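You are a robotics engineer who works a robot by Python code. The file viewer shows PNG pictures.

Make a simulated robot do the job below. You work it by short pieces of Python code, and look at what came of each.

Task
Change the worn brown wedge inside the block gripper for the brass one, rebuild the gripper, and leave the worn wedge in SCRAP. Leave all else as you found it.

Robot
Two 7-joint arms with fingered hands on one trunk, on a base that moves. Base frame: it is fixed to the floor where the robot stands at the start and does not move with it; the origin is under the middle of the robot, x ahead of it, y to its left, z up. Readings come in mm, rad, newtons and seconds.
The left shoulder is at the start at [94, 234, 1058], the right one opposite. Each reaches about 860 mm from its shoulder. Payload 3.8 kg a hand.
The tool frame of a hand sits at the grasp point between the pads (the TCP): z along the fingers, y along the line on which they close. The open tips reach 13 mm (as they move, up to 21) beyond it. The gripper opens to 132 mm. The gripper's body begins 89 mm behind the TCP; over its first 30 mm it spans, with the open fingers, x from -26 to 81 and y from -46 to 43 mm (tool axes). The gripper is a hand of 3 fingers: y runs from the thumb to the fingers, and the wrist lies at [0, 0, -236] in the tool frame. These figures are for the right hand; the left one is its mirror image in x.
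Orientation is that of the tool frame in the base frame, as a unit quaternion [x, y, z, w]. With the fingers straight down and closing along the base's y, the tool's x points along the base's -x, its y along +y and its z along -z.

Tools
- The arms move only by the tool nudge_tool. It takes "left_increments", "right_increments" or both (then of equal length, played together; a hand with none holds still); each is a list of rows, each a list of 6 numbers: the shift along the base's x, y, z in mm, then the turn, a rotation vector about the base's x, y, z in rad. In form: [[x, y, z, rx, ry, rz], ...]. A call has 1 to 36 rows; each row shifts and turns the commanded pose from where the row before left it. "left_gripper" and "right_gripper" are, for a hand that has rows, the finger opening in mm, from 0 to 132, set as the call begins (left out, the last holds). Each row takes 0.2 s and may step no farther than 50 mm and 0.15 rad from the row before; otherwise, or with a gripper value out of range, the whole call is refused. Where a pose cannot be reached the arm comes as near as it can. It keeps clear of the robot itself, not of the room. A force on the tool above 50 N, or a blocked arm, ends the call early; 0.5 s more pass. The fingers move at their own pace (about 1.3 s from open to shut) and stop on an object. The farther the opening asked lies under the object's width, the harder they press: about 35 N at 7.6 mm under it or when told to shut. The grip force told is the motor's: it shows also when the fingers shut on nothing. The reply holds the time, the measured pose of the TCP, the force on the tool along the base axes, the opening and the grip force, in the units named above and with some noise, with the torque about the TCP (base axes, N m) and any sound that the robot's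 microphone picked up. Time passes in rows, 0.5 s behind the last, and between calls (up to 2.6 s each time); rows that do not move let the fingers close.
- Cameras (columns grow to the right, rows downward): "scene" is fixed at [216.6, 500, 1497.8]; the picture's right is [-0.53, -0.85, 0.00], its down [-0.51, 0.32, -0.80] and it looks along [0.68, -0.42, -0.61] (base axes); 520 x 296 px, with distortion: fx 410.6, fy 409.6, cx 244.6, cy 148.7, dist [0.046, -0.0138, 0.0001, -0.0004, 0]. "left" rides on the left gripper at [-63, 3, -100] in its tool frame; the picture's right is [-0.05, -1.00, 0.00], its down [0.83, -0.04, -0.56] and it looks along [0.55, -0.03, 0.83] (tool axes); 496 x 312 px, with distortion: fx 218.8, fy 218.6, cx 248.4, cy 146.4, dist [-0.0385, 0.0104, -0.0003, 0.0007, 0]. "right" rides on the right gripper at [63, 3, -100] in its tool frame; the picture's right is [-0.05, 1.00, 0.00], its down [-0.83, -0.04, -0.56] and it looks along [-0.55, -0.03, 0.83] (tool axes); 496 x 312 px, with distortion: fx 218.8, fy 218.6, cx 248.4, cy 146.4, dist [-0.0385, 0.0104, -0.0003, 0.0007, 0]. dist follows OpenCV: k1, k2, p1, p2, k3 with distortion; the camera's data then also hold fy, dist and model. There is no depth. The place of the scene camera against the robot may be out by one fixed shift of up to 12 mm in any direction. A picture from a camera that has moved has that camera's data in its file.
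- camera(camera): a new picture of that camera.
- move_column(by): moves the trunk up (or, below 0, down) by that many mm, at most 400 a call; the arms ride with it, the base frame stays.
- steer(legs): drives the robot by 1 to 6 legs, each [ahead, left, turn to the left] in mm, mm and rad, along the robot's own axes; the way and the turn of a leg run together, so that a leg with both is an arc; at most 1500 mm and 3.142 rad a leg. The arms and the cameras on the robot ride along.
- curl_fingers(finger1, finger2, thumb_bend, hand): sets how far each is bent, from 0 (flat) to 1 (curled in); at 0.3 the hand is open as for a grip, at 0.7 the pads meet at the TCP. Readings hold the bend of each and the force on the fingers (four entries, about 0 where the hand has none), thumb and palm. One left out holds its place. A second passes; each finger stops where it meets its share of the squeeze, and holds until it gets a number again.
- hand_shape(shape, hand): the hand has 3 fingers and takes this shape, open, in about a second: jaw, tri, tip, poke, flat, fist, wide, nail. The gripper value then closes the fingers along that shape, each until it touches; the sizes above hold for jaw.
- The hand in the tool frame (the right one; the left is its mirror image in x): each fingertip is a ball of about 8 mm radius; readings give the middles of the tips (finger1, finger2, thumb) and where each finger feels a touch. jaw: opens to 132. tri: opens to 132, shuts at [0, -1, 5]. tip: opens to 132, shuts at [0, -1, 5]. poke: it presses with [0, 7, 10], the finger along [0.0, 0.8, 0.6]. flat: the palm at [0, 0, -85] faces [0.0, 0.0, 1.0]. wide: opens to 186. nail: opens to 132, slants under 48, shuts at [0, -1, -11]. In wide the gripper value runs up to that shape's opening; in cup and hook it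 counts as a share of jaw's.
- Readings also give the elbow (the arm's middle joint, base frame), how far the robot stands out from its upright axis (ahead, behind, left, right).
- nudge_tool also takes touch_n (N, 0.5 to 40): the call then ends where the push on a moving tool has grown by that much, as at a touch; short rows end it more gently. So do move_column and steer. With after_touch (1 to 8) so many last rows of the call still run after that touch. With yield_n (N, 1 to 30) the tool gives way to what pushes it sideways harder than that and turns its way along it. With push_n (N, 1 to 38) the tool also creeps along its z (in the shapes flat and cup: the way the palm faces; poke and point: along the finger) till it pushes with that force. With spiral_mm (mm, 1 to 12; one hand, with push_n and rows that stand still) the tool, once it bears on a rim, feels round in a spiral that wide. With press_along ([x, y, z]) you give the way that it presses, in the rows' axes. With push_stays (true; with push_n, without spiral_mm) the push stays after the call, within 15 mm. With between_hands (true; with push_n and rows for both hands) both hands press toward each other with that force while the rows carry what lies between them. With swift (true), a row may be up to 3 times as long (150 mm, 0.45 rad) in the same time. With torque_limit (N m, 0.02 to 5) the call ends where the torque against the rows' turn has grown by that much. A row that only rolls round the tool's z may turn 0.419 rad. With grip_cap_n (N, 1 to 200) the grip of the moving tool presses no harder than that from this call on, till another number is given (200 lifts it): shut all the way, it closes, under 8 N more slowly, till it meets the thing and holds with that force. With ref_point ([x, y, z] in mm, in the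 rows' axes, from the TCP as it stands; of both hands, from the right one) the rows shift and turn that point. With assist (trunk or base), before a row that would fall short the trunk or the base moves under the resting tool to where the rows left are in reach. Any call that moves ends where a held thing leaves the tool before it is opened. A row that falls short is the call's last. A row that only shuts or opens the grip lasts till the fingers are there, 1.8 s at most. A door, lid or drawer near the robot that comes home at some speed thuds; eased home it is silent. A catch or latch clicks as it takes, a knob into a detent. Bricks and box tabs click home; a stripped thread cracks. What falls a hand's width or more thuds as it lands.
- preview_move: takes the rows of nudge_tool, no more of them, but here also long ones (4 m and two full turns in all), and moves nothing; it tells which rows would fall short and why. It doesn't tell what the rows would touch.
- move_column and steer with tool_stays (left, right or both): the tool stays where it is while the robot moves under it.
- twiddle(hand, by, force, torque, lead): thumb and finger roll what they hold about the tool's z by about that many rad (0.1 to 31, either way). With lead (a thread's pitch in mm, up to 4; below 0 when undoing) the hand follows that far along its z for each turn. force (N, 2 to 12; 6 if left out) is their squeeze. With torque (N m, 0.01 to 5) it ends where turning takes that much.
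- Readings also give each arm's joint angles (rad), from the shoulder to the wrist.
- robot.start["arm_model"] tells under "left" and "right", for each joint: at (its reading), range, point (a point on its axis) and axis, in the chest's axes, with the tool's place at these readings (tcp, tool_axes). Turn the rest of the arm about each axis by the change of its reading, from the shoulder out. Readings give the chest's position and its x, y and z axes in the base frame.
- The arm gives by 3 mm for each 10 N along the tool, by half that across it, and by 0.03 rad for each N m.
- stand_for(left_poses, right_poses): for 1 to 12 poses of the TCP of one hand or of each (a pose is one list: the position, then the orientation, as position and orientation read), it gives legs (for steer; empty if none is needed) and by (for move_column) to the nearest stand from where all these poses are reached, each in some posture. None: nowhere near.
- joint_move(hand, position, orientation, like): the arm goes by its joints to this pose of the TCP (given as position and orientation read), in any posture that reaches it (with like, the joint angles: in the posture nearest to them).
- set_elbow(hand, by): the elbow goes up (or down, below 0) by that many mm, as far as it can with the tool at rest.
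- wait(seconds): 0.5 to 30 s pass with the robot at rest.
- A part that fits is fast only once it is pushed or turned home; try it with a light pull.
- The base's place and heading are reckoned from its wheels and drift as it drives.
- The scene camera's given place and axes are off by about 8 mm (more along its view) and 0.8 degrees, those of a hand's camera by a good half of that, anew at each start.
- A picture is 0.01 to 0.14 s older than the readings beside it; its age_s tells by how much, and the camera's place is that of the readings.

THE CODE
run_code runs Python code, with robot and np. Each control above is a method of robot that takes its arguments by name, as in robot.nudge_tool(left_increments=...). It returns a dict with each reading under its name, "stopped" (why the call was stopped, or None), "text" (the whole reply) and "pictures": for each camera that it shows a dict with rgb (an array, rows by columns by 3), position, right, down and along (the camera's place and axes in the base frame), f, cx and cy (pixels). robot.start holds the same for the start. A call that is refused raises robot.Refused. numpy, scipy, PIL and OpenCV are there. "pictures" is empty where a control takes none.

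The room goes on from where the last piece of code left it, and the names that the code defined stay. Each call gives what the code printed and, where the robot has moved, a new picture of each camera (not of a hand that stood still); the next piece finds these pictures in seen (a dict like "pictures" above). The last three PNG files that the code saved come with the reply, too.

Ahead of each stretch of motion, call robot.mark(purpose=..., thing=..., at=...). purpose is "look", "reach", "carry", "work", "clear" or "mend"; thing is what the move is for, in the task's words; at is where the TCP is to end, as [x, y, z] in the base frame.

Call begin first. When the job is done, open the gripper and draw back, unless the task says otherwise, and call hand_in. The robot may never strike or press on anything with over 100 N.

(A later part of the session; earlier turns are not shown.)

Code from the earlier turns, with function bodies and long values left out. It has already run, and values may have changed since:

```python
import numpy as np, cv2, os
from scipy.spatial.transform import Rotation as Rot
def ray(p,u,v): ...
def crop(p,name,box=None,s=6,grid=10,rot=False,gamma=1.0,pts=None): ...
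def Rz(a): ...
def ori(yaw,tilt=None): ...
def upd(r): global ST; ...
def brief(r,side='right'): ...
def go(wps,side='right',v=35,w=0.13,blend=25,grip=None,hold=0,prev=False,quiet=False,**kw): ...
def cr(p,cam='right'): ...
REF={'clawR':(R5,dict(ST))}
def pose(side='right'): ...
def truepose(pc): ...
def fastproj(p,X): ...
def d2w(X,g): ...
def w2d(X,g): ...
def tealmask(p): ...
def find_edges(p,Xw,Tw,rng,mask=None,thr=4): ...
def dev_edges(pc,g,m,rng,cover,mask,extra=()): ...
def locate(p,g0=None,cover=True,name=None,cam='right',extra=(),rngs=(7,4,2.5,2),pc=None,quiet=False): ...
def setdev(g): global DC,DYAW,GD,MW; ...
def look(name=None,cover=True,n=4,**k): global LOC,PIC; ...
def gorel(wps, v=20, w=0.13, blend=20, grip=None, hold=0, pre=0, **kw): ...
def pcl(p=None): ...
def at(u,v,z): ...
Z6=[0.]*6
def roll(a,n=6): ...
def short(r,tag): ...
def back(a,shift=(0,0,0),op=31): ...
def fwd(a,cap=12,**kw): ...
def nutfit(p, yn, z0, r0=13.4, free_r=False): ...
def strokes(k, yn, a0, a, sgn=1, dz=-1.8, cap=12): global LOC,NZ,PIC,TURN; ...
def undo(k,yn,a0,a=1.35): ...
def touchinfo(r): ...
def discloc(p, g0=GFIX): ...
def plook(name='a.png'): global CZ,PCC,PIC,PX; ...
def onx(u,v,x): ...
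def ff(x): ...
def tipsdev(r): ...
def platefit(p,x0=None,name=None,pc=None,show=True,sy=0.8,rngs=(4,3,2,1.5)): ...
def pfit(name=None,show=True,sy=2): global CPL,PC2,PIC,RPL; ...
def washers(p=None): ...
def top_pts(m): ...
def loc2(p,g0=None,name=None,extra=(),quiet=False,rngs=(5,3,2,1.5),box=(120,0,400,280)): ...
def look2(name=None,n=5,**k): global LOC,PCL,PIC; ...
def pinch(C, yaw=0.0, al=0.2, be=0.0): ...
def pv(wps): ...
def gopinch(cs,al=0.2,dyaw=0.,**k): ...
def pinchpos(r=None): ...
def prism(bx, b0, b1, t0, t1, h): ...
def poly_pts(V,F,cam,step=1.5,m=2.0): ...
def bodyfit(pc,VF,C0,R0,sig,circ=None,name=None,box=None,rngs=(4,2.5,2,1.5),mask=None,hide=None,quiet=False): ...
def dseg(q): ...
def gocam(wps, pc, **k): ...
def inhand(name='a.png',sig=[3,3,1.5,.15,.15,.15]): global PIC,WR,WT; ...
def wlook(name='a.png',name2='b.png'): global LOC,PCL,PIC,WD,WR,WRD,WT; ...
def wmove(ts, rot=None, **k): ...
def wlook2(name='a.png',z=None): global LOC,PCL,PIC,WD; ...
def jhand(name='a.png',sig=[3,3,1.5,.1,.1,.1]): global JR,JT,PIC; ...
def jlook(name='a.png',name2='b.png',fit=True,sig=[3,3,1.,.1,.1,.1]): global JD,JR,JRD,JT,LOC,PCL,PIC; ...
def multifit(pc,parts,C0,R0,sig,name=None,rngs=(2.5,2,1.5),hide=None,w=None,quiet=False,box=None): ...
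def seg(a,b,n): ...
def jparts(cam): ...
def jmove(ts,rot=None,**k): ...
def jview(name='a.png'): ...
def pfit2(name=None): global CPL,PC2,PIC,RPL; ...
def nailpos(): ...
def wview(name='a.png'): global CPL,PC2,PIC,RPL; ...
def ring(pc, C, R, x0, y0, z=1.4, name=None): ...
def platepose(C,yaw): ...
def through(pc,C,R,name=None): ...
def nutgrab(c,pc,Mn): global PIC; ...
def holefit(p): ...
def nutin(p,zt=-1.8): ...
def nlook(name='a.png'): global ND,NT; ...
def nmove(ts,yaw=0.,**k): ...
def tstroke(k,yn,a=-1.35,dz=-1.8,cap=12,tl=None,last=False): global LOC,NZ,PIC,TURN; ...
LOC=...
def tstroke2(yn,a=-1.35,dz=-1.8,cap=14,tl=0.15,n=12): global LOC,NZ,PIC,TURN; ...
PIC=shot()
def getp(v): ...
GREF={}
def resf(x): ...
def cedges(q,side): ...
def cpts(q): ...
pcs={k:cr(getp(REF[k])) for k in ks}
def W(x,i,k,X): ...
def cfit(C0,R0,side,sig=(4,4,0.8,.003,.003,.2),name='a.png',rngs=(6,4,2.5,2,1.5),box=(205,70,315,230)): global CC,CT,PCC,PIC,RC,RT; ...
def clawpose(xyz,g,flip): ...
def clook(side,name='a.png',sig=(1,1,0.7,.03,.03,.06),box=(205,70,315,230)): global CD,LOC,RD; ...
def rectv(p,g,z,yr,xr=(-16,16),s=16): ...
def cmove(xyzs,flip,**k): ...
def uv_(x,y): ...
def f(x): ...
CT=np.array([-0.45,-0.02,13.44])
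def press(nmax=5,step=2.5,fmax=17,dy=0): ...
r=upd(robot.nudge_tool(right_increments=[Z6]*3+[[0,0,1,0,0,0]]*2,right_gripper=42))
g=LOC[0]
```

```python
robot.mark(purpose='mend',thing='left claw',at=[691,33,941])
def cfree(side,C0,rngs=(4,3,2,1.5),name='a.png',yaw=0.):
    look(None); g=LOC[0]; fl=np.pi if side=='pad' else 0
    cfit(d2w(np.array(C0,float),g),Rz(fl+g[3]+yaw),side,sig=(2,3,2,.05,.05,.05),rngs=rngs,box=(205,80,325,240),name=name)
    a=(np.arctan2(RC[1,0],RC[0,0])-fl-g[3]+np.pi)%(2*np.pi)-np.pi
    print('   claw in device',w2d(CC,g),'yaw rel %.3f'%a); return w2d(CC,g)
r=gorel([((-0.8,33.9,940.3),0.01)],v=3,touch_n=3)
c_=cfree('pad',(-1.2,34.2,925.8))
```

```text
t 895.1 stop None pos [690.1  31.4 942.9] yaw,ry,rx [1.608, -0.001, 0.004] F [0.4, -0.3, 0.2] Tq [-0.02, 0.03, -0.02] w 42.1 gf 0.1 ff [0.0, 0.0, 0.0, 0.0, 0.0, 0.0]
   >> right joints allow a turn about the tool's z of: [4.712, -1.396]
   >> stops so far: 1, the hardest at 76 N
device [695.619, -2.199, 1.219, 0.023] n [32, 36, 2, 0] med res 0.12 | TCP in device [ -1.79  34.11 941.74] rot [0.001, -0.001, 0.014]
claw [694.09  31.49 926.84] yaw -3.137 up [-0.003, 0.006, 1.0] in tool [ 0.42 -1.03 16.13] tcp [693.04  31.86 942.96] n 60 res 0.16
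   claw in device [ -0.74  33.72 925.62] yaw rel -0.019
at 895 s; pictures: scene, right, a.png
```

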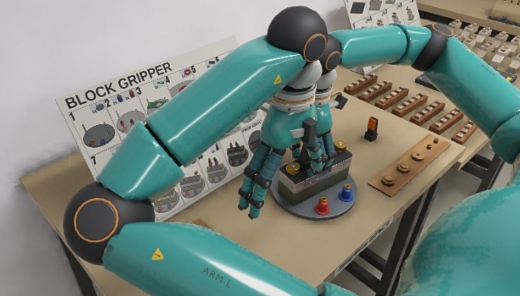

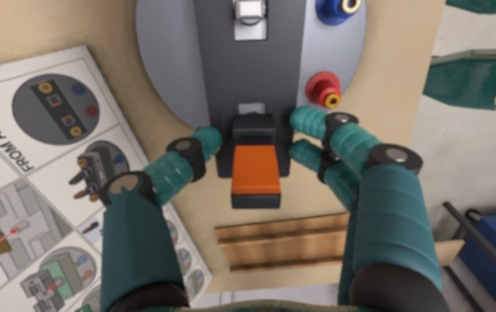

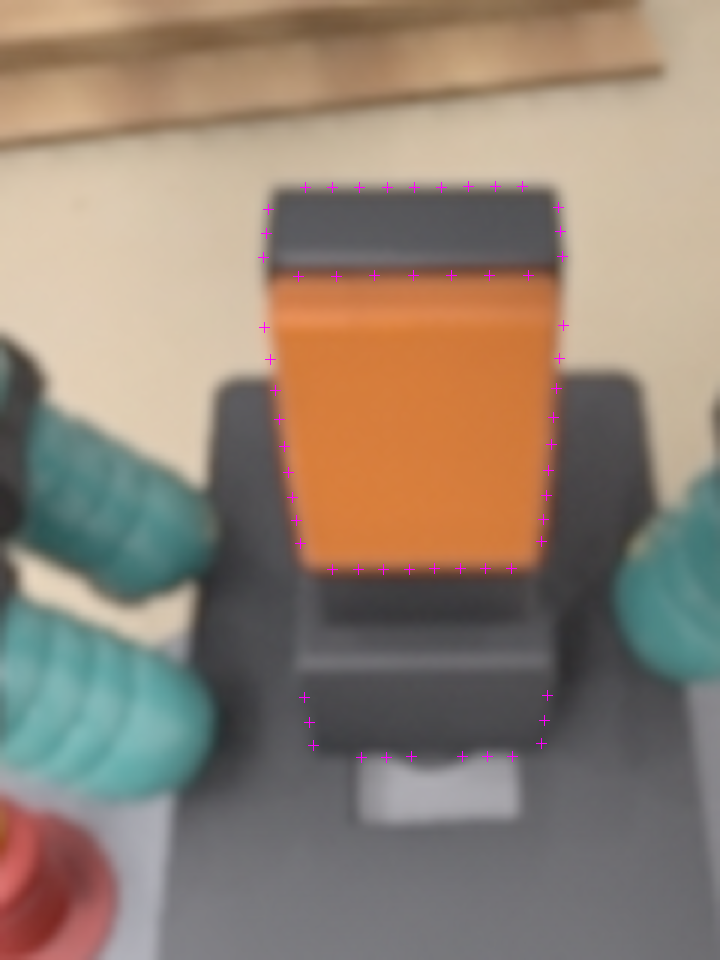

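```python
r=upd(robot.nudge_tool(right_increments=[[0.8,-0.4,-0.7,0,0,0]]+[Z6]*7,right_gripper=0,grip_cap_n=12)); brief(r); print(r['right_fingertips'])
c_=cfree('pad',c_,name='b.png')
t=np.array(r['right_fingertips'])
if abs(t[0,1]-t[1,1])<2.5:
    r=upd(robot.nudge_tool(right_increments=[[0,-1.3,1,0,0,0]]*3+[[0,0,2,0,0,0]]+[[0,0,4,0,0,0]]*4,touch_n=4)); brief(r); print(r['right_fingertips'])
    clook('pad',sig=(0.7,0.4,0.7,.03,.03,.06))
    rectv(PIC,LOC[0],925,(14,46)).save('c.png')
```

```text
t 896.9 stop None pos [691.4  31.2 941.3] yaw,ry,rx [1.608, 0.0, 0.003] F [0.6, -0.1, 0.0] Tq [-0.02, -0.01, 0.0] w 21.7 gf 12.5 ff [4.6, 5.1, 0.1, 0.0, 10.0, 0.0]
   >> right joints allow a turn about the tool's z of: [4.712, -1.396]
   >> stops so far: 1, the hardest at 76 N
[[12.3, 18.0, 4.7], [-12.0, 17.0, 5.2], [-0.8, -19.6, 1.9]]
device [695.635, -3.024, 0.318, 0.023] n [35, 32, 2, 0] med res 0.11 | TCP in device [ -0.93  33.56 940.67] rot [0.001, -0.001, 0.014]
claw [694.59  30.4  926.5 ] yaw 3.128 up [-0.018, -0.004, 1.0] in tool [ 0.15 -0.64 14.49] tcp [693.93  30.51 940.99] n 48 res 0.15
   claw in device [ -0.27  33.44 926.19] yaw rel -0.037
t 898.9 stop None pos [690.9  28.2 962.7] yaw,ry,rx [1.608, 0.0, 0.006] F [-0.4, 0.0, -0.2] Tq [-0.03, 0.02, -0.01] w 21.2 gf 12.5 ff [4.5, 5.3, 0.1, 0.0, 10.0, 0.0]
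   >> right joints allow a turn about the tool's z of: [4.712, -1.396]
   >> stops so far: 1, the hardest at 76 N
[[12.3, 18.0, 4.7], [-12.0, 17.0, 5.2], [-0.5, -19.0, 3.8]]
claw [693.75  27.8  948.58] yaw 3.123 up [-0.02, 0.001, 1.0] in tool [-0.15 -0.86 14.9 ] tcp [692.9   27.6  963.48] n 49 res 0.16
device [695.012, -3.064, 0.943, 0.024] n [36, 35, 1, 0] med res 0.09 | TCP in device [ -1.37  30.71 962.54] rot [0.001, 0.0, 0.013]
   claw in device [ -0.51  30.89 947.64] yaw -0.042 up [-0.02, 0.002, 1.0]
at 899 s; pictures: scene, right, b.png, a.png, c.png
```

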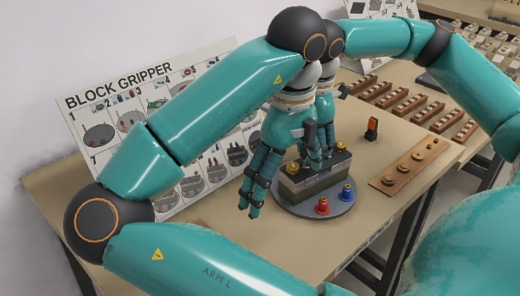

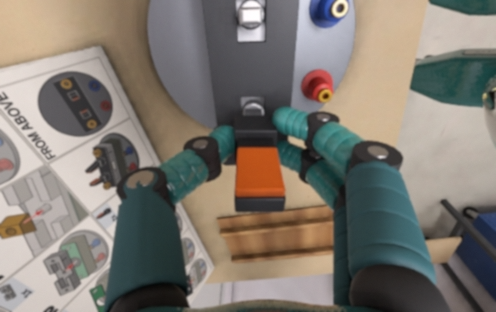

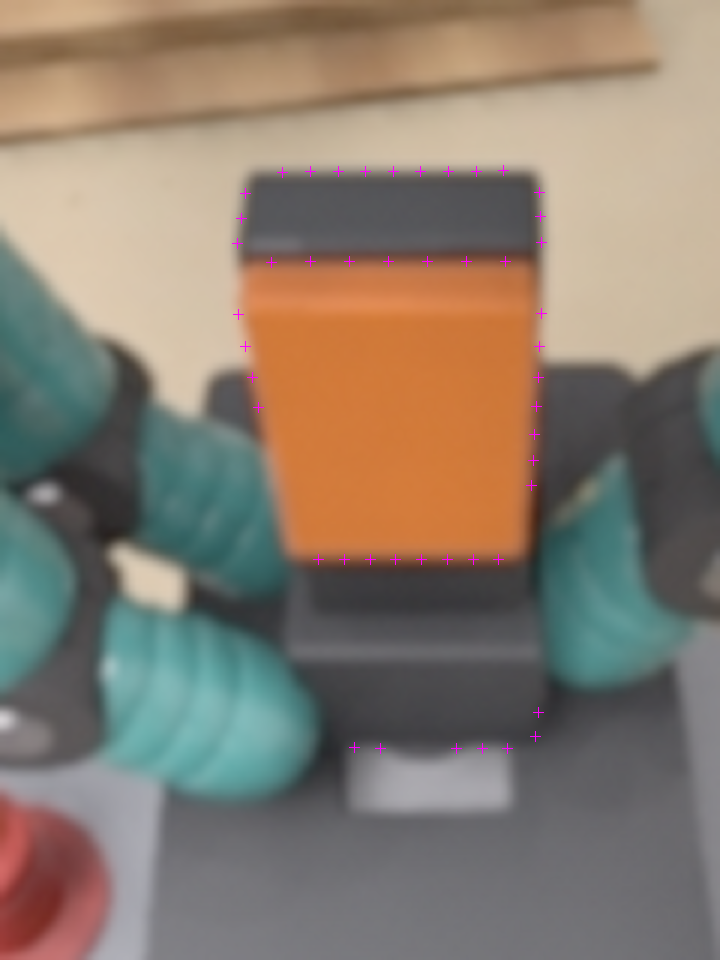

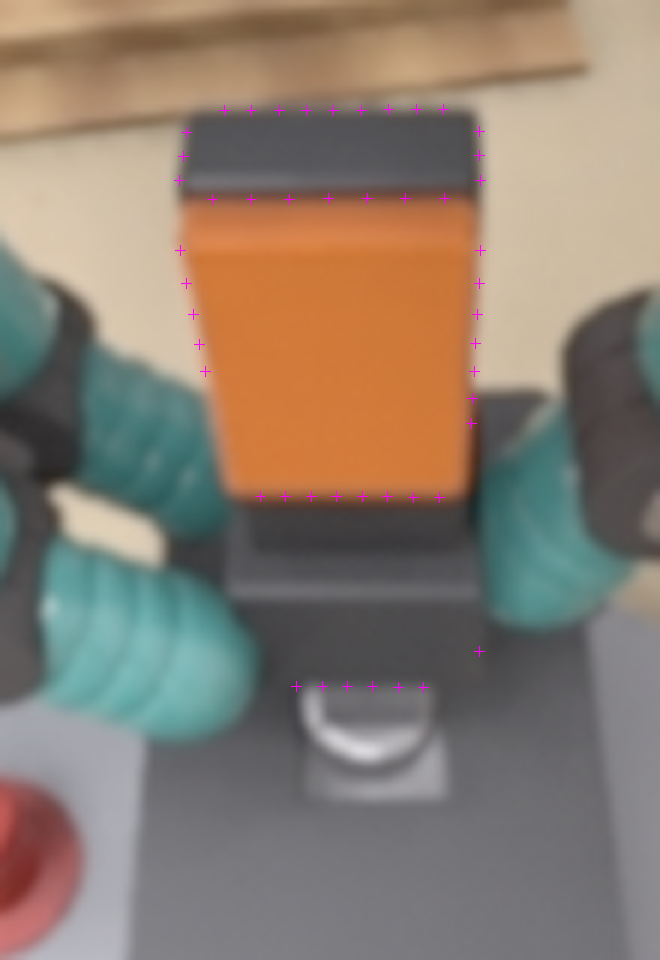

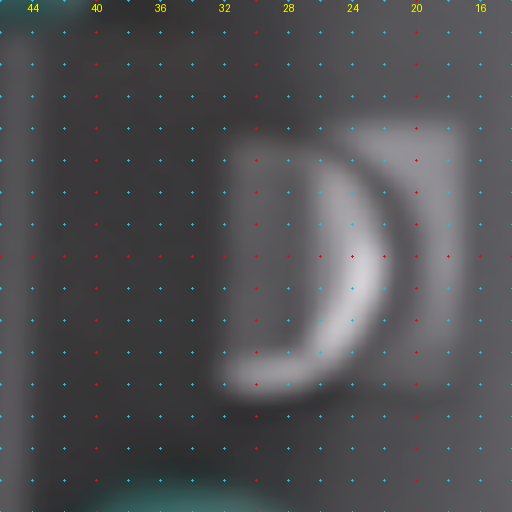

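```python
r=cmove([(-0.4,29.8,942),(-0.4,29.8,927.3)],True,v=2.5,blend=1,touch_n=2.5)
clook('pad',sig=(0.7,0.4,0.7,.03,.03,.06)); print(r['right_fingertips'],r.get('right_touch'))
```

```text
t 901.2 stop None pos [693.2  27.7 940.7] yaw,ry,rx [1.651, 0.019, 0.003] F [-0.5, 0.5, -0.4] Tq [0.03, -0.02, 0.03] w 21.2 gf 11.6 ff [4.7, 5.4, 0.2, 0.0, 10.0, 0.0]
   >> right joints allow a turn about the tool's z of: [5.061, -1.396]
   >> stops so far: 1, the hardest at 76 N
claw [694.33  26.17 926.09] yaw -3.116 up [-0.001, -0.003, 1.0] in tool [-0.05 -0.86 14.69] tcp [693.78  26.   940.79] n 48 res 0.18
device [694.829, -3.347, -0.235, 0.025] n [36, 35, 2, 0] med res 0.08 | TCP in device [ -0.31  29.37 941.03] rot [0.004, 0.021, 0.055]
   claw in device [  0.25  29.52 926.33] yaw 0.000 up [-0.001, -0.003, 1.0]
[[12.3, 18.0, 4.7], [-12.0, 17.0, 5.2], [-0.5, -19.0, 3.8]] [[10.6, 11.9, 5.2], [-10.9, 11.6, 4.6], [0.1, -13.0, 4.5]]
at 901 s; pictures: scene, right, a.png
```

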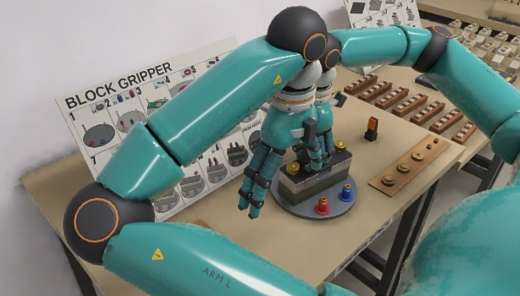

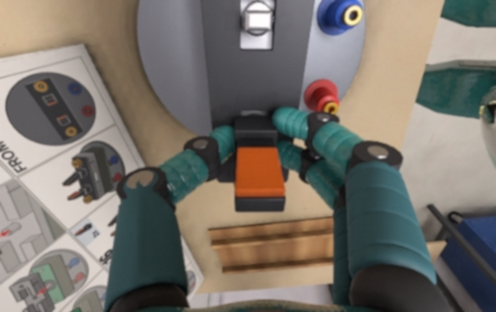

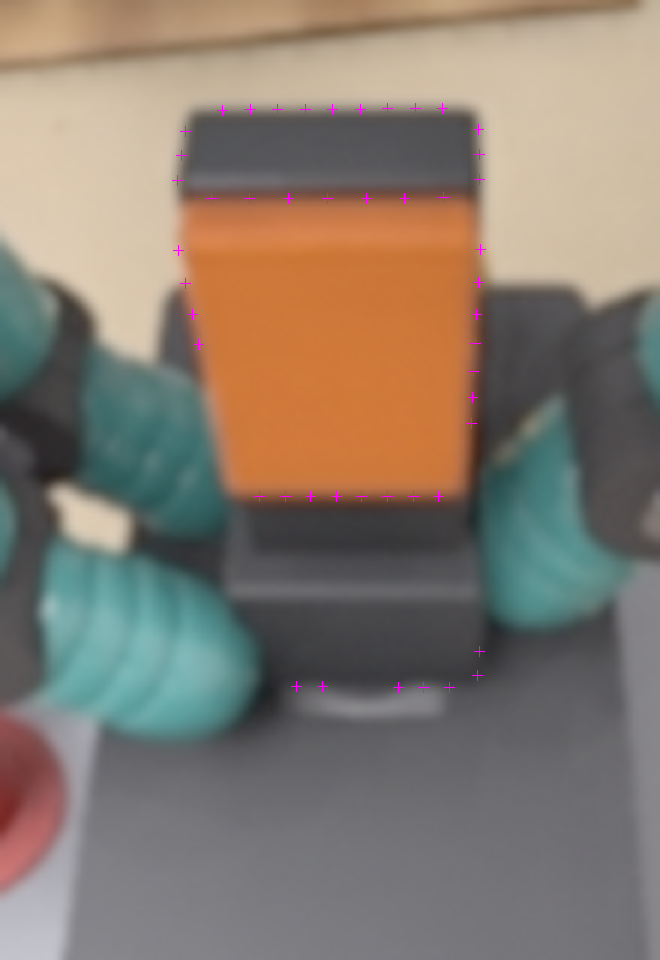

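```python
robot.mark(purpose='reach',thing='left claw',at=[667,24,1004])
r=gorel([((-0.3,29.3,1000),0.02),((-3,29,1013),0.0),((-28,27.1,1013),0.0)],v=18,blend=6,grip=42,pre=2)
c_=cfree('pad',(0,29.5,925.8),rngs=(4,3,2,1.5))
g,P,M=LOC; print('thumb in device',w2d(P+M@np.array(r['right_fingertips'][2]),g))
crop(PIC,'b.png',(130,0,390,260),s=4,rot=True,gamma=0.7)
```

```text
t 904.3 stop None pos [ 662.7   24.8 1012.6] yaw,ry,rx [1.596, -0.001, -0.001] F [-0.2, -0.6, -0.7] Tq [0.0, 0.0, -0.02] w 42.0 gf 0.1 ff [0.1, 0.0, 0.0, 0.0, 0.0, 0.0]
   >> right joints allow a turn about the tool's z of: [4.712, -1.571]
   >> stops so far: 1, the hardest at 76 N
device [696.256, -1.469, -0.001, 0.024] n [54, 27, 2, 0] med res 0.19 | TCP in device [ -29.06   26.62 1014.49] rot [-0.0, -0.001, -0.001]
claw [694.72  26.1  931.35] yaw -3.127 up [-0.008, -0.008, 1.0] in tool [ -1.03 -28.11  83.17] tcp [ 666.56   24.43 1014.49] n 52 res 0.29
   claw in device [ -0.86  27.6  931.35] yaw rel -0.009
thumb in device [   0.25   26.68 1010.22]
at 904 s; pictures: scene, right, a.png, b.png
```

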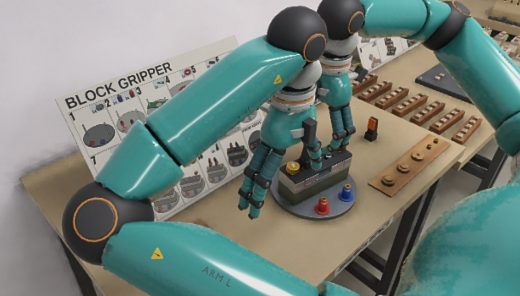

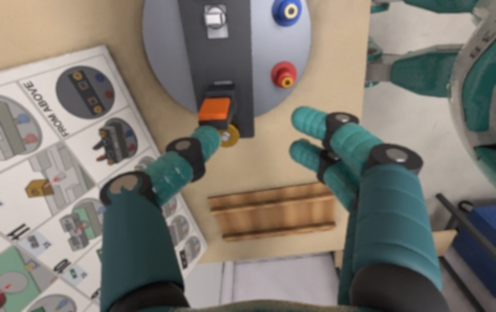

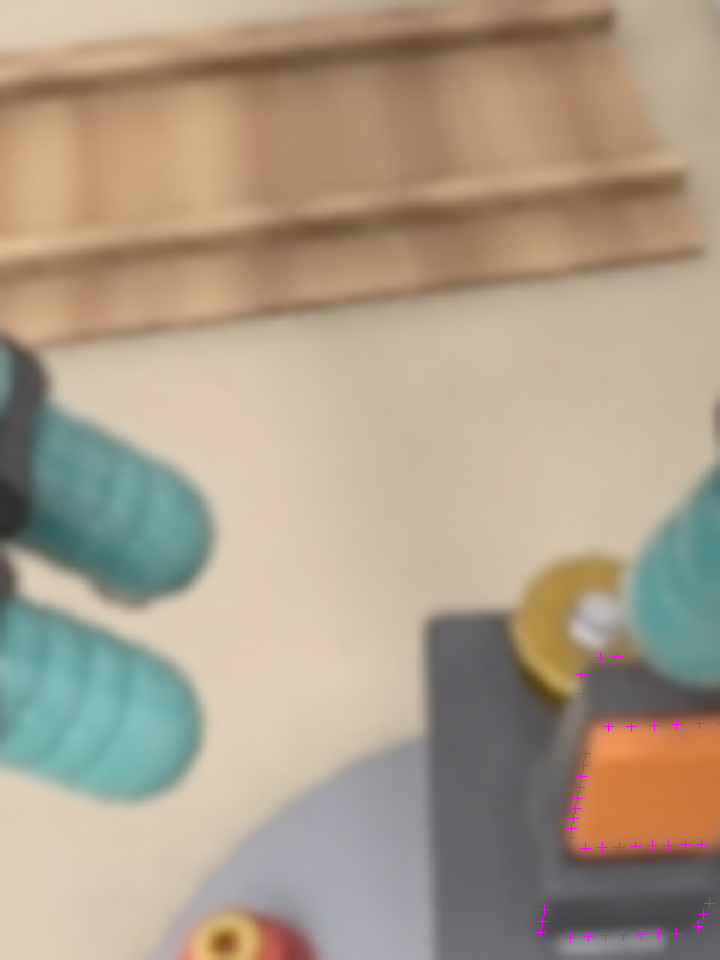

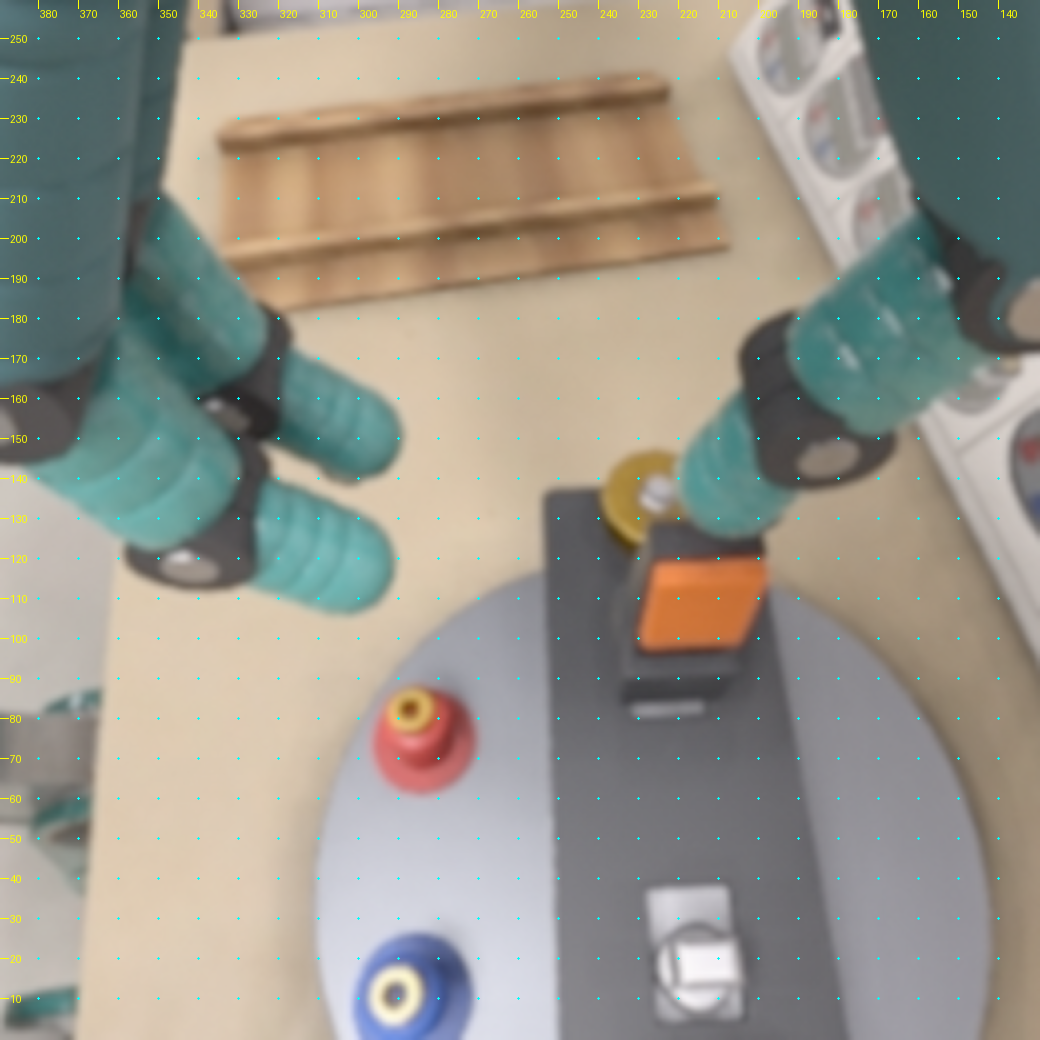

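```python
crop(PIC,'a.png',(190,75,245,150),s=13,rot=True,gamma=0.65,grid=5)
def ray_dev(pc,g,u,v):
    o,d=ray(pc,u,v); return w2d(o,g),Rz(-g[3])@d
def tri_yz(a,b):
    (o1,d1),(o2,d2)=a,b; t=np.linalg.solve(np.array([d1[1:],-d2[1:]]).T,(o2-o1)[1:]); return (o1+t[0]*d1).round(1),(o2+t[1]*d2).round(1)
pc=cr(PIC)
for n,a,b in[('far edge',(263.8,209),(222,129.7)),('black/orange',(263,193.9),(214,119.6)),('pad bottom',(259,143),(217,97.7))]:
    print(n,tri_yz(ray_dev(pcs['clawL'],GREF['clawL'][0],*a),ray_dev(pc,LOC[0],*b)))
```

```text
far edge (array([ -1.5,  32.3, 988.8]), array([ -5.9,  32.3, 988.8]))
black/orange (array([ -1.3,  24.7, 987.9]), array([ -1.1,  24.7, 987.9]))
pad bottom (array([ -0.8,  20. , 958.8]), array([ -0.1,  20. , 958.8]))
at 904 s; pictures: a.png
```

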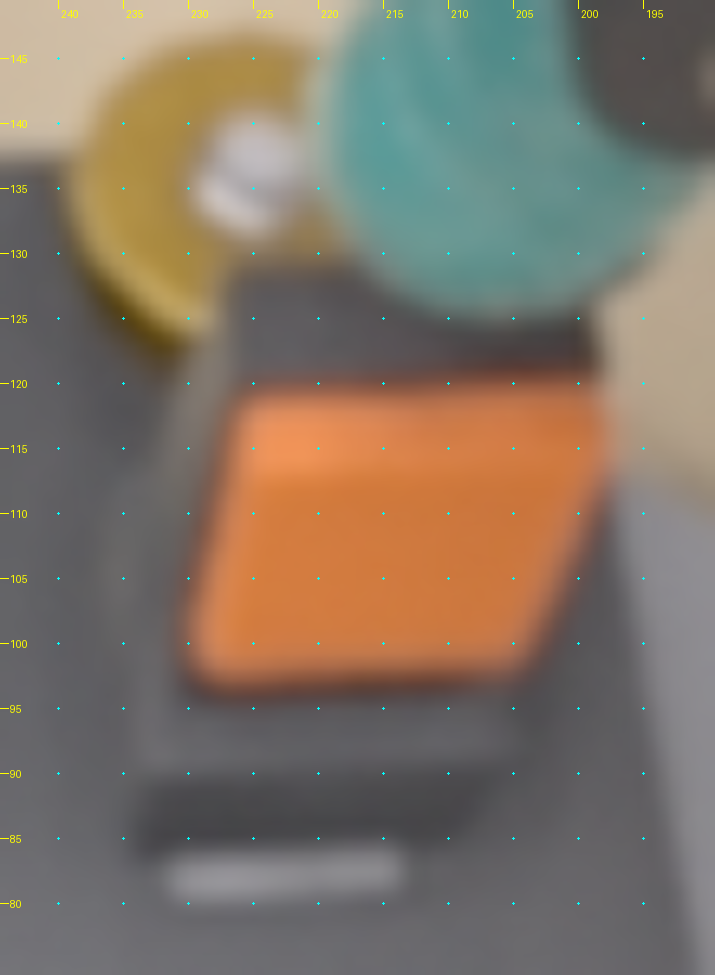

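```python
robot.mark(purpose='work',thing='left claw',at=[663,26,1002])
r=upd(robot.nudge_tool(right_increments=[[0,1.0,-4,0,0,0]]+[[0,0,-2,0,0,0]]*10+[[0,0,6,0,0,0]]*3,touch_n=10,after_touch=3)); brief(r); print(r['right_fingertips'])
c_=cfree('pad',(0,29.5,925.8),rngs=(4,3,2,1.5),name=None)
crop(PIC,'a.png',(190,75,245,150),s=13,rot=True,gamma=0.65,grid=5)
```

```text
t 907.4 stop None pos [ 662.4   26.3 1022.3] yaw,ry,rx [1.592, -0.006, 0.0] F [0.1, 0.6, 0.4] Tq [-0.03, -0.02, 0.0] w 40.6 gf 0.0 ff [0.0, 0.1, 0.1, 0.0, 0.1, 0.0]
   >> right joints allow a turn about the tool's z of: [4.712, -1.571]
   >> a touch in row 8; it went on from row 12
   >> heard: snap
   >> stops so far: 1, the hardest at 76 N
[[12.6, 29.3, 5.0], [-11.4, 29.2, 6.0], [-0.1, -30.3, 5.2]]
device [696.059, -0.734, -0.212, 0.026] n [56, 29, 2, 0] med res 0.20 | TCP in device [ -30.09   26.89 1023.87] rot [-0.001, -0.004, -0.005]
claw [694.31  26.95 930.04] yaw -3.123 up [-0.011, -0.01, 1.0] in tool [ -1.06 -28.69  93.73] tcp [ 665.28   25.37 1023.66] n 56 res 0.30
   claw in device [ -1.04  27.72 930.25] yaw rel -0.007
at 907 s; pictures: scene, right, a.png
```

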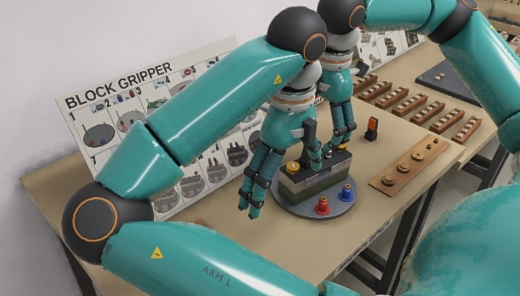

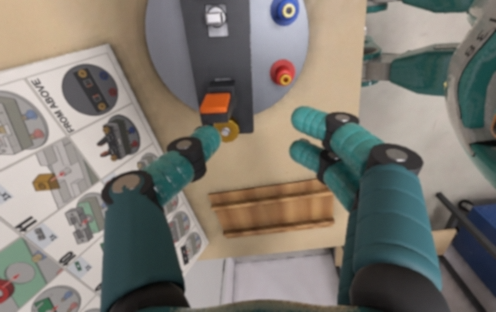

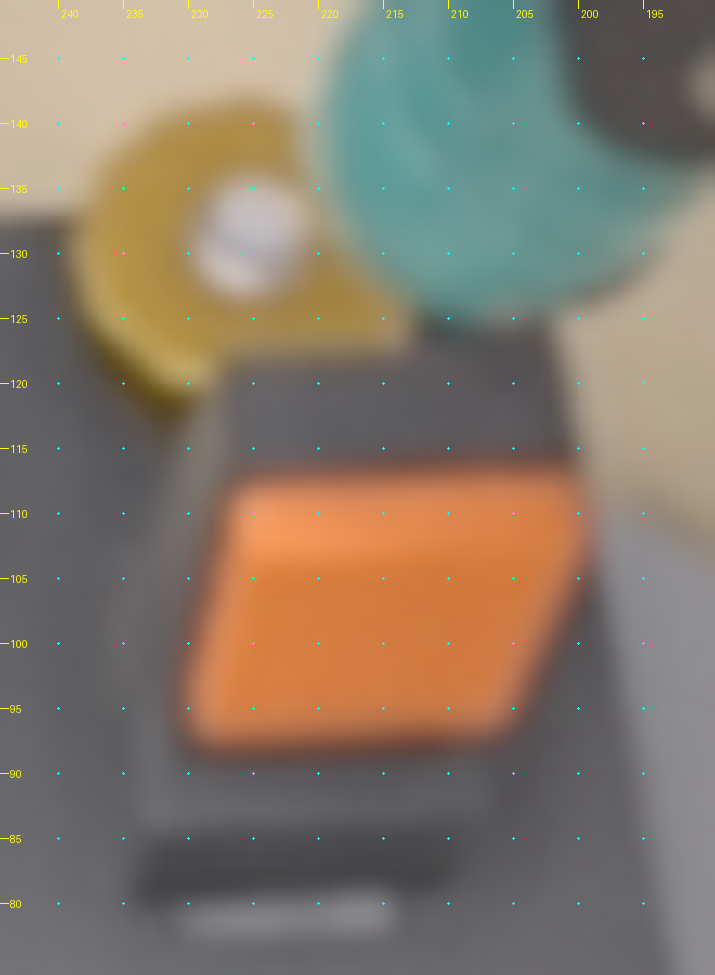

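```python
robot.mark(purpose='reach',thing='left claw',at=[693,27,940])
r=gorel([((-0.3,29.4,1016),0.01),((-0.3,29.4,940.5),0.01)],v=18,blend=8)
c_=cfree('pad',(0,29.5,925.2))
```

```text
t 909.3 stop None pos [692.5  27.9 939. ] yaw,ry,rx [1.61, -0.001, 0.001] F [0.0, -0.1, 0.2] Tq [0.01, 0.01, -0.01] w 40.6 gf 0.0 ff [0.0, 0.0, 0.0, 0.1, 0.0, 0.1]
   >> right joints allow a turn about the tool's z of: [4.887, -1.396]
   >> stops so far: 1, the hardest at 76 N
device [694.698, -3.108, 0.9, 0.023] n [32, 39, 2, 0] med res 0.12 | TCP in device [  0.7   29.57 938.88] rot [-0.002, 0.0, 0.015]
claw [693.98  26.54 925.92] yaw -3.122 up [-0.003, 0.004, 1.0] in tool [-0.12  0.74 13.85] tcp [694.73  26.47 939.78] n 61 res 0.15
   claw in device [ -0.05  29.66 925.02] yaw rel -0.003
at 909 s; pictures: scene, right, a.png
```

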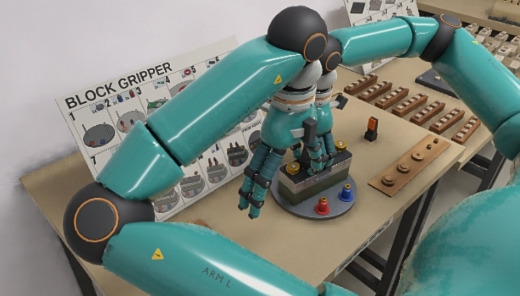

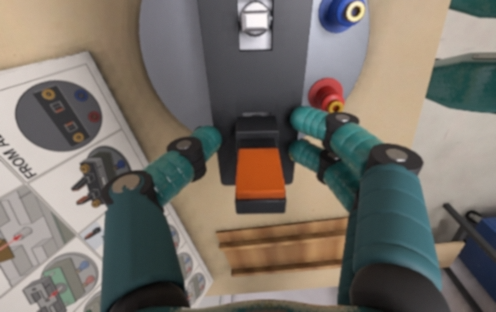

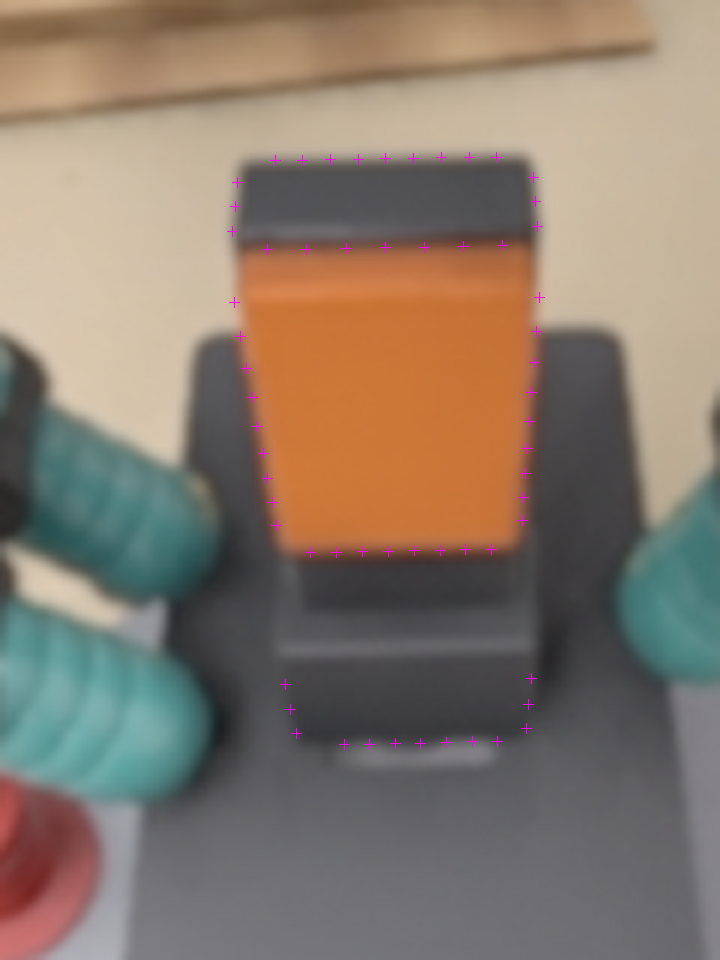

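```python
robot.mark(purpose='work',thing='left claw',at=[693,28,941])
r=upd(robot.nudge_tool(right_increments=[Z6]*7,right_gripper=0,grip_cap_n=9)); brief(r); print(r['right_fingertips'],r.get('right_mean force'))
t=np.array(r['right_fingertips'])
if abs(t[0,1]-t[1,1])<2.5 and min(r['right_finger forces'][:2])>1.5:
    r=upd(robot.nudge_tool(right_increments=[[0,0,0.8,0,0,0]]*5,touch_n=2.5)); brief(r); print(r['right_fingertips'])
c_=cfree('pad',(0,29.6,925.5))
```

```text
t 911.5 stop None pos [692.8  27.7 938.6] yaw,ry,rx [1.61, 0.0, -0.0] F [0.3, -0.3, -0.1] Tq [-0.02, 0.0, -0.01] w 19.9 gf 9.1 ff [3.8, 4.3, 0.1, 0.1, 8.6, 0.0]
   >> right joints allow a turn about the tool's z of: [4.887, -1.396]
   >> stops so far: 1, the hardest at 76 N
[[11.7, 19.5, 5.4], [-11.3, 18.9, 5.0], [0.2, -17.1, 3.7]] [0.05, -0.04, 0.23]
t 913.1 stop stopped in row 5 (right hand): the force on the tool changed by as much as was asked; the commanded pose now lies on the row's line, as far along as the tool got pos [693.9  29.3 939.2] yaw,ry,rx [1.61, 0.0, -0.0] F [0.2, -0.2, -0.8] Tq [0.02, 0.02, 0.0] w 19.8 gf 9.2 ff [3.9, 4.3, 0.1, 0.0, 7.8, 0.1]
   >> right joints allow a turn about the tool's z of: [4.887, -1.396]
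   >> stops so far: 1, the hardest at 76 N
   >> stopped in row 5 (right hand): the force on the tool changed by as much as was asked; the commanded pose now lies on the row's line, as far along as the tool got
[[11.7, 19.5, 5.4], [-11.3, 18.9, 5.0], [0.2, -17.1, 3.7]]
device [694.803, -2.46, 1.367, 0.023] n [37, 33, 1, 0] med res 0.13 | TCP in device [  1.09  30.52 938.91] rot [-0.002, 0.002, 0.015]
claw [693.32  28.48 926.48] yaw -3.112 up [-0.007, 0.008, 1.0] in tool [-0.5   1.83 13.8 ] tcp [695.2   28.08 940.28] n 50 res 0.13
   claw in device [ -0.77  30.97 925.12] yaw rel 0.007
at 913 s; pictures: scene, right, a.png
```

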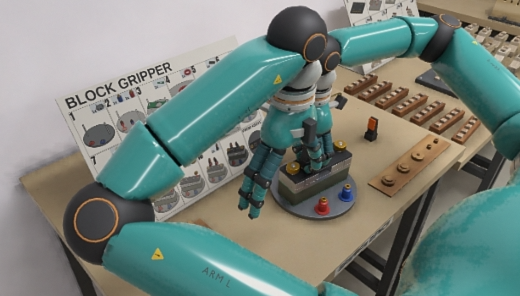

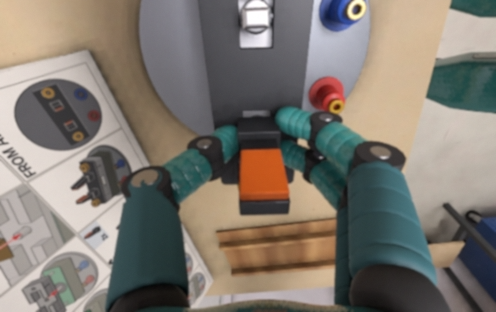

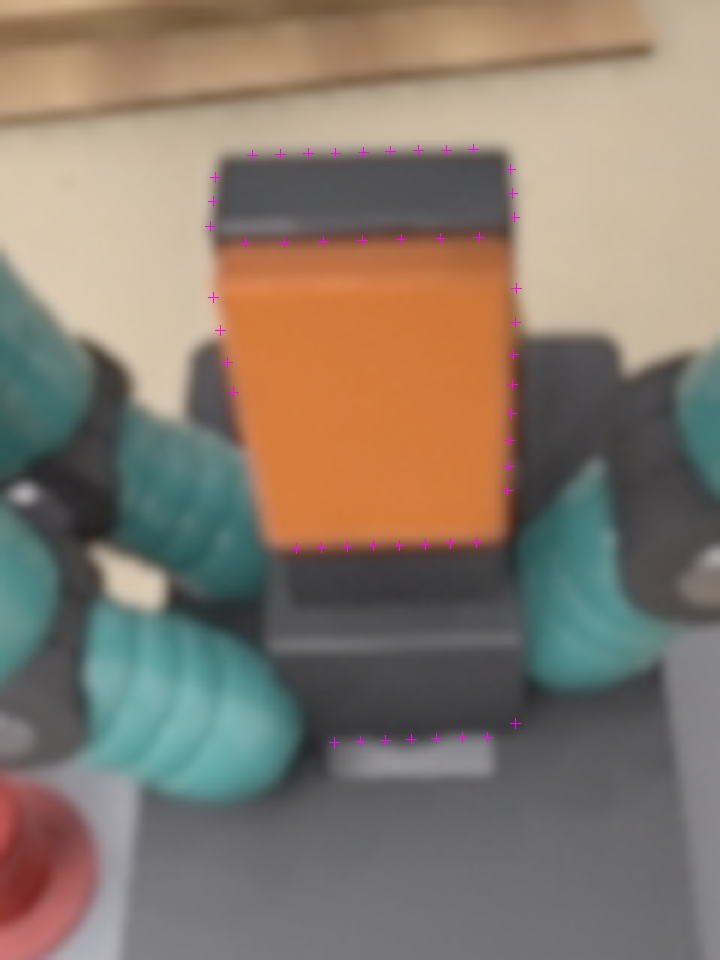

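```python
REF['clawL_done']=(PIC,LOC)
CR=np.array([761.2,-251.8,840.]); YR=0.085; Mc=ori(np.pi/2+YR)
robot.mark(purpose='clear',thing='left claw',at=[694,28,980])
r=upd(robot.nudge_tool(right_increments=[Z6],right_gripper=46)); brief(r)
P0,M0=pose()
robot.mark(purpose='reach',thing='right claw',at=[761,-252,856])
r=go([(P0+[-1,0,40],M0),(np.array([695,-35,990.]),M0),(np.array([745,-200,975.]),Mc),(np.r_[CR[:2],945.],Mc),(np.r_[CR[:2],882.],Mc)],v=32,blend=25)
cfit(CR,Rz(YR),'back')
```

```text
t 914.3 stop None pos [691.9  29.1 939.5] yaw,ry,rx [1.61, -0.001, 0.001] F [0.0, 0.4, 0.5] Tq [0.06, 0.0, -0.02] w 44.5 gf 0.0 ff [0.0, 0.0, 0.0, 0.1, 0.0, 0.1]
   >> right joints allow a turn about the tool's z of: [4.887, -1.396]
   >> stops so far: 1, the hardest at 76 N
t 917.6 stop None pos [ 759.8 -251.   883.1] yaw,ry,rx [1.657, -0.0, -0.003] F [0.0, -0.9, 0.1] Tq [0.01, 0.01, 0.0] w 45.5 gf 0.0 ff [0.0, 0.0, 0.0, 0.1, 0.1, 0.0]
   >> right joints allow a turn about the tool's z of: [5.236, -0.524]
   >> stops so far: 1, the hardest at 76 N
claw [ 761.31 -252.17  839.67] yaw 0.091 up [-0.0, -0.0, 1.0] in tool [ 0.08  0.88 44.11] tcp [ 762.31 -251.79  883.78] n 53 res 0.25
at 918 s; pictures: scene, right, a.png
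```

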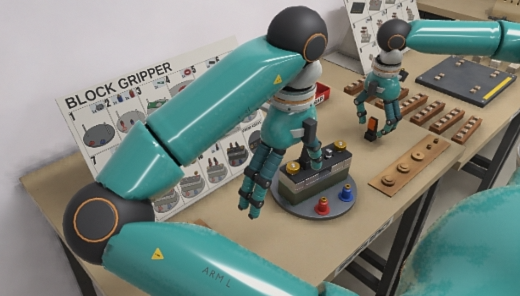

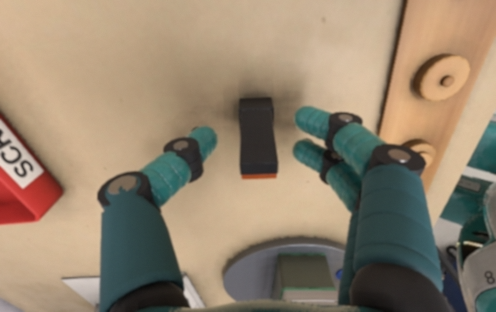

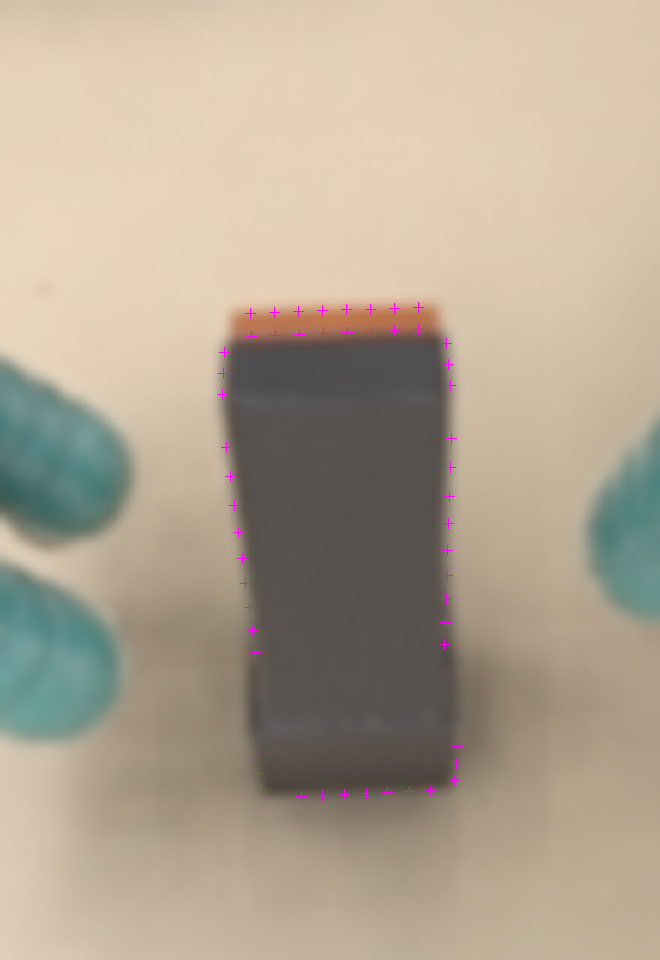

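```python
r=gocam([(np.r_[CC[:2],856.2]-Mc@[0.2,0.0,0],Mc)],PCC,v=8,touch_n=3,right_gripper=38)
cfit(CC,RC,'back',name='b.png')
if abs(CT[0]-0.2)<2 and abs(CT[1])<3:
    d=truepose(PCC)[1]@np.array([CT[0]-0.2,CT[1],0])
    r=upd(robot.nudge_tool(right_increments=[[float(d[0]),float(d[1]),0,0,0,0]]+[Z6]*7,right_gripper=0,grip_cap_n=14)); brief(r); print(r['right_fingertips'],r.get('right_touch'))
    cfit(CC,RC,'back',sig=(2,2,1,.03,.03,.1),rngs=(4,2.5,2,1.5))
```

```text
t 919.2 stop None pos [ 760.1 -252.8  854.8] yaw,ry,rx [1.657, -0.003, 0.003] F [-0.1, 0.1, 1.2] Tq [0.0, 0.03, -0.01] w 38.9 gf 0.1 ff [0.4, 0.1, 0.1, 0.0, 0.0, 0.1]
   >> right joints allow a turn about the tool's z of: [5.236, -0.524]
   >> stops so far: 1, the hardest at 76 N
claw [ 761.19 -251.57  839.51] yaw 0.089 up [-0.002, 0.0, 1.0] in tool [-1.21 -0.23 15.23] tcp [ 761.01 -252.84  854.74] n 53 res 0.12
t 920.8 stop None pos [ 760.3 -250.2  854.5] yaw,ry,rx [1.657, -0.003, 0.003] F [0.5, 0.0, 0.2] Tq [0.0, 0.0, -0.02] w 22.4 gf 13.9 ff [5.6, 6.0, 0.1, 0.0, 11.4, 0.0]
   >> right joints allow a turn about the tool's z of: [5.236, -0.524]
   >> stops so far: 1, the hardest at 76 N
[[11.3, 17.8, 5.5], [-11.7, 17.3, 4.5], [0.2, -18.7, 3.0]] [[11.3, 11.5, 4.7], [-10.5, 12.1, 4.9], [0.1, -12.0, 3.1]]
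claw [ 762.07 -252.48  839.98] yaw 0.080 up [-0.02, 0.004, 1.0] in tool [-0.3  -0.44 14.67] tcp [ 761.61 -252.88  854.64] n 44 res 0.14
at 921 s; pictures: scene, right, b.png, a.png
```

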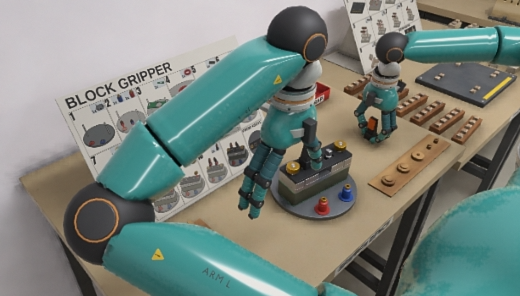

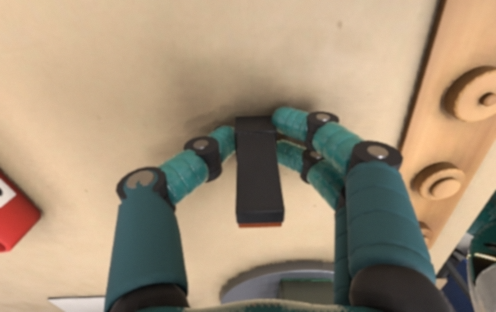

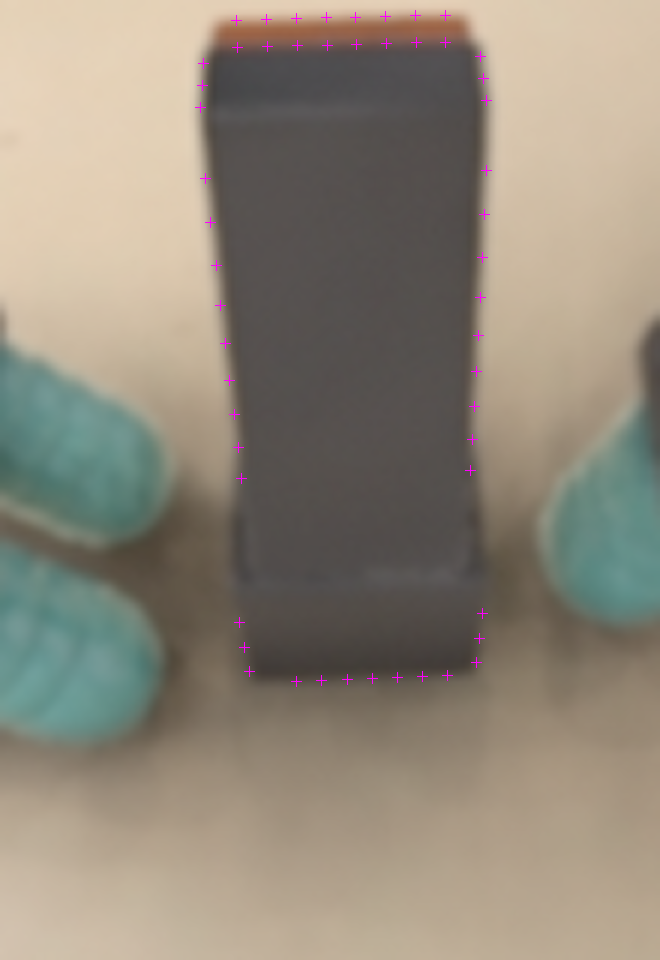

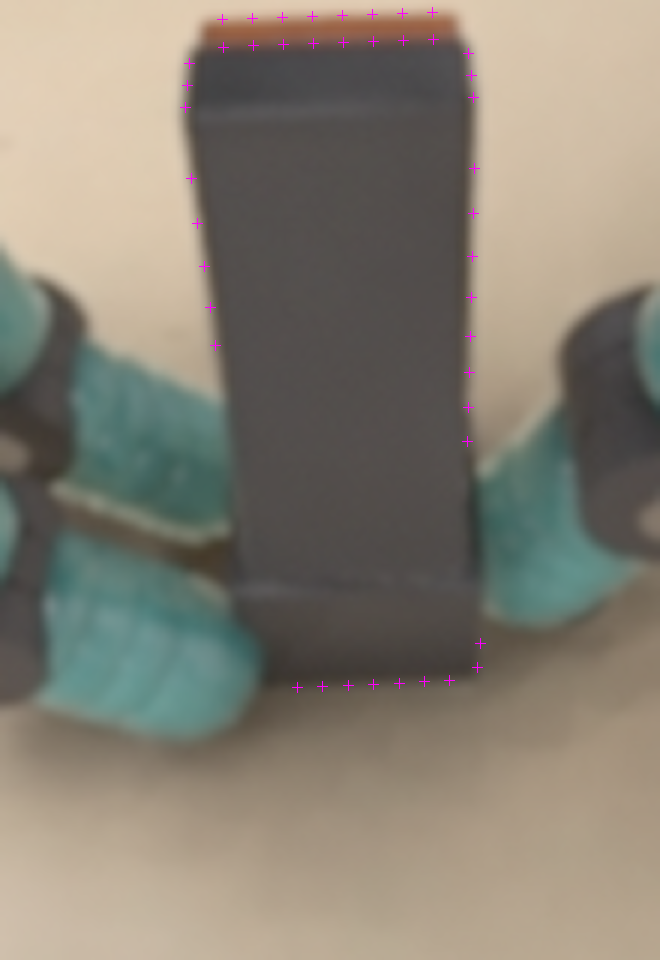

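```python
g=np.array([695.0,-2.8,0,0.024]); setdev(g); CT0=CT.copy()
Pt,Mt=clawpose((0,-32.9,949),g,False); print(Pt,Rot.from_matrix(Mt@ori(np.pi/2+g[3]).T).as_rotvec())
robot.mark(purpose='carry',thing='right claw',at=[float(x) for x in Pt-[0,0,23]])
P0,M0=pose()
r=go([(P0+[0,0,55],M0),(np.array([725,-150,985.]),Mt),(Pt+[1,-14,22],Mt),(Pt,Mt)],v=28,blend=22)
clook('back',sig=(0.5,0.4,0.6,.02,.02,.04),box=(205,70,315,235))
rectv(PIC,LOC[0],925,(-48,-16)).save('b.png')
crop(PIC,'c.png',(130,20,390,280),s=4,rot=True,gamma=0.7)
```

```text
[695.61 -36.14 963.67] [0.01 0.02 0.  ]
t 923.8 stop None pos [694.6 -36.  965.4] yaw,ry,rx [1.602, 0.021, 0.01] F [-0.2, -0.3, 1.2] Tq [-0.02, 0.0, -0.02] w 22.4 gf 14.1 ff [5.4, 5.7, 0.0, 0.1, 11.2, 0.0]
   >> right joints allow a turn about the tool's z of: [4.887, -1.396]
   >> stops so far: 1, the hardest at 76 N
claw [698.13 -36.09 950.83] yaw 0.006 up [-0.008, 0.001, 1.0] in tool [-0.17 -1.24 14.62] tcp [697.22 -36.43 965.48] n 41 res 0.23
device [695.556, -2.775, 0.744, 0.024] n [40, 49, 2, 4] med res 0.22 | TCP in device [  0.85 -33.69 964.73] rot [0.009, 0.023, 0.008]
   claw in device [  1.76 -33.37 950.09] yaw -0.018 up [-0.008, 0.001, 1.0]
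at 924 s; pictures: scene, right, a.png, b.png, c.png
```

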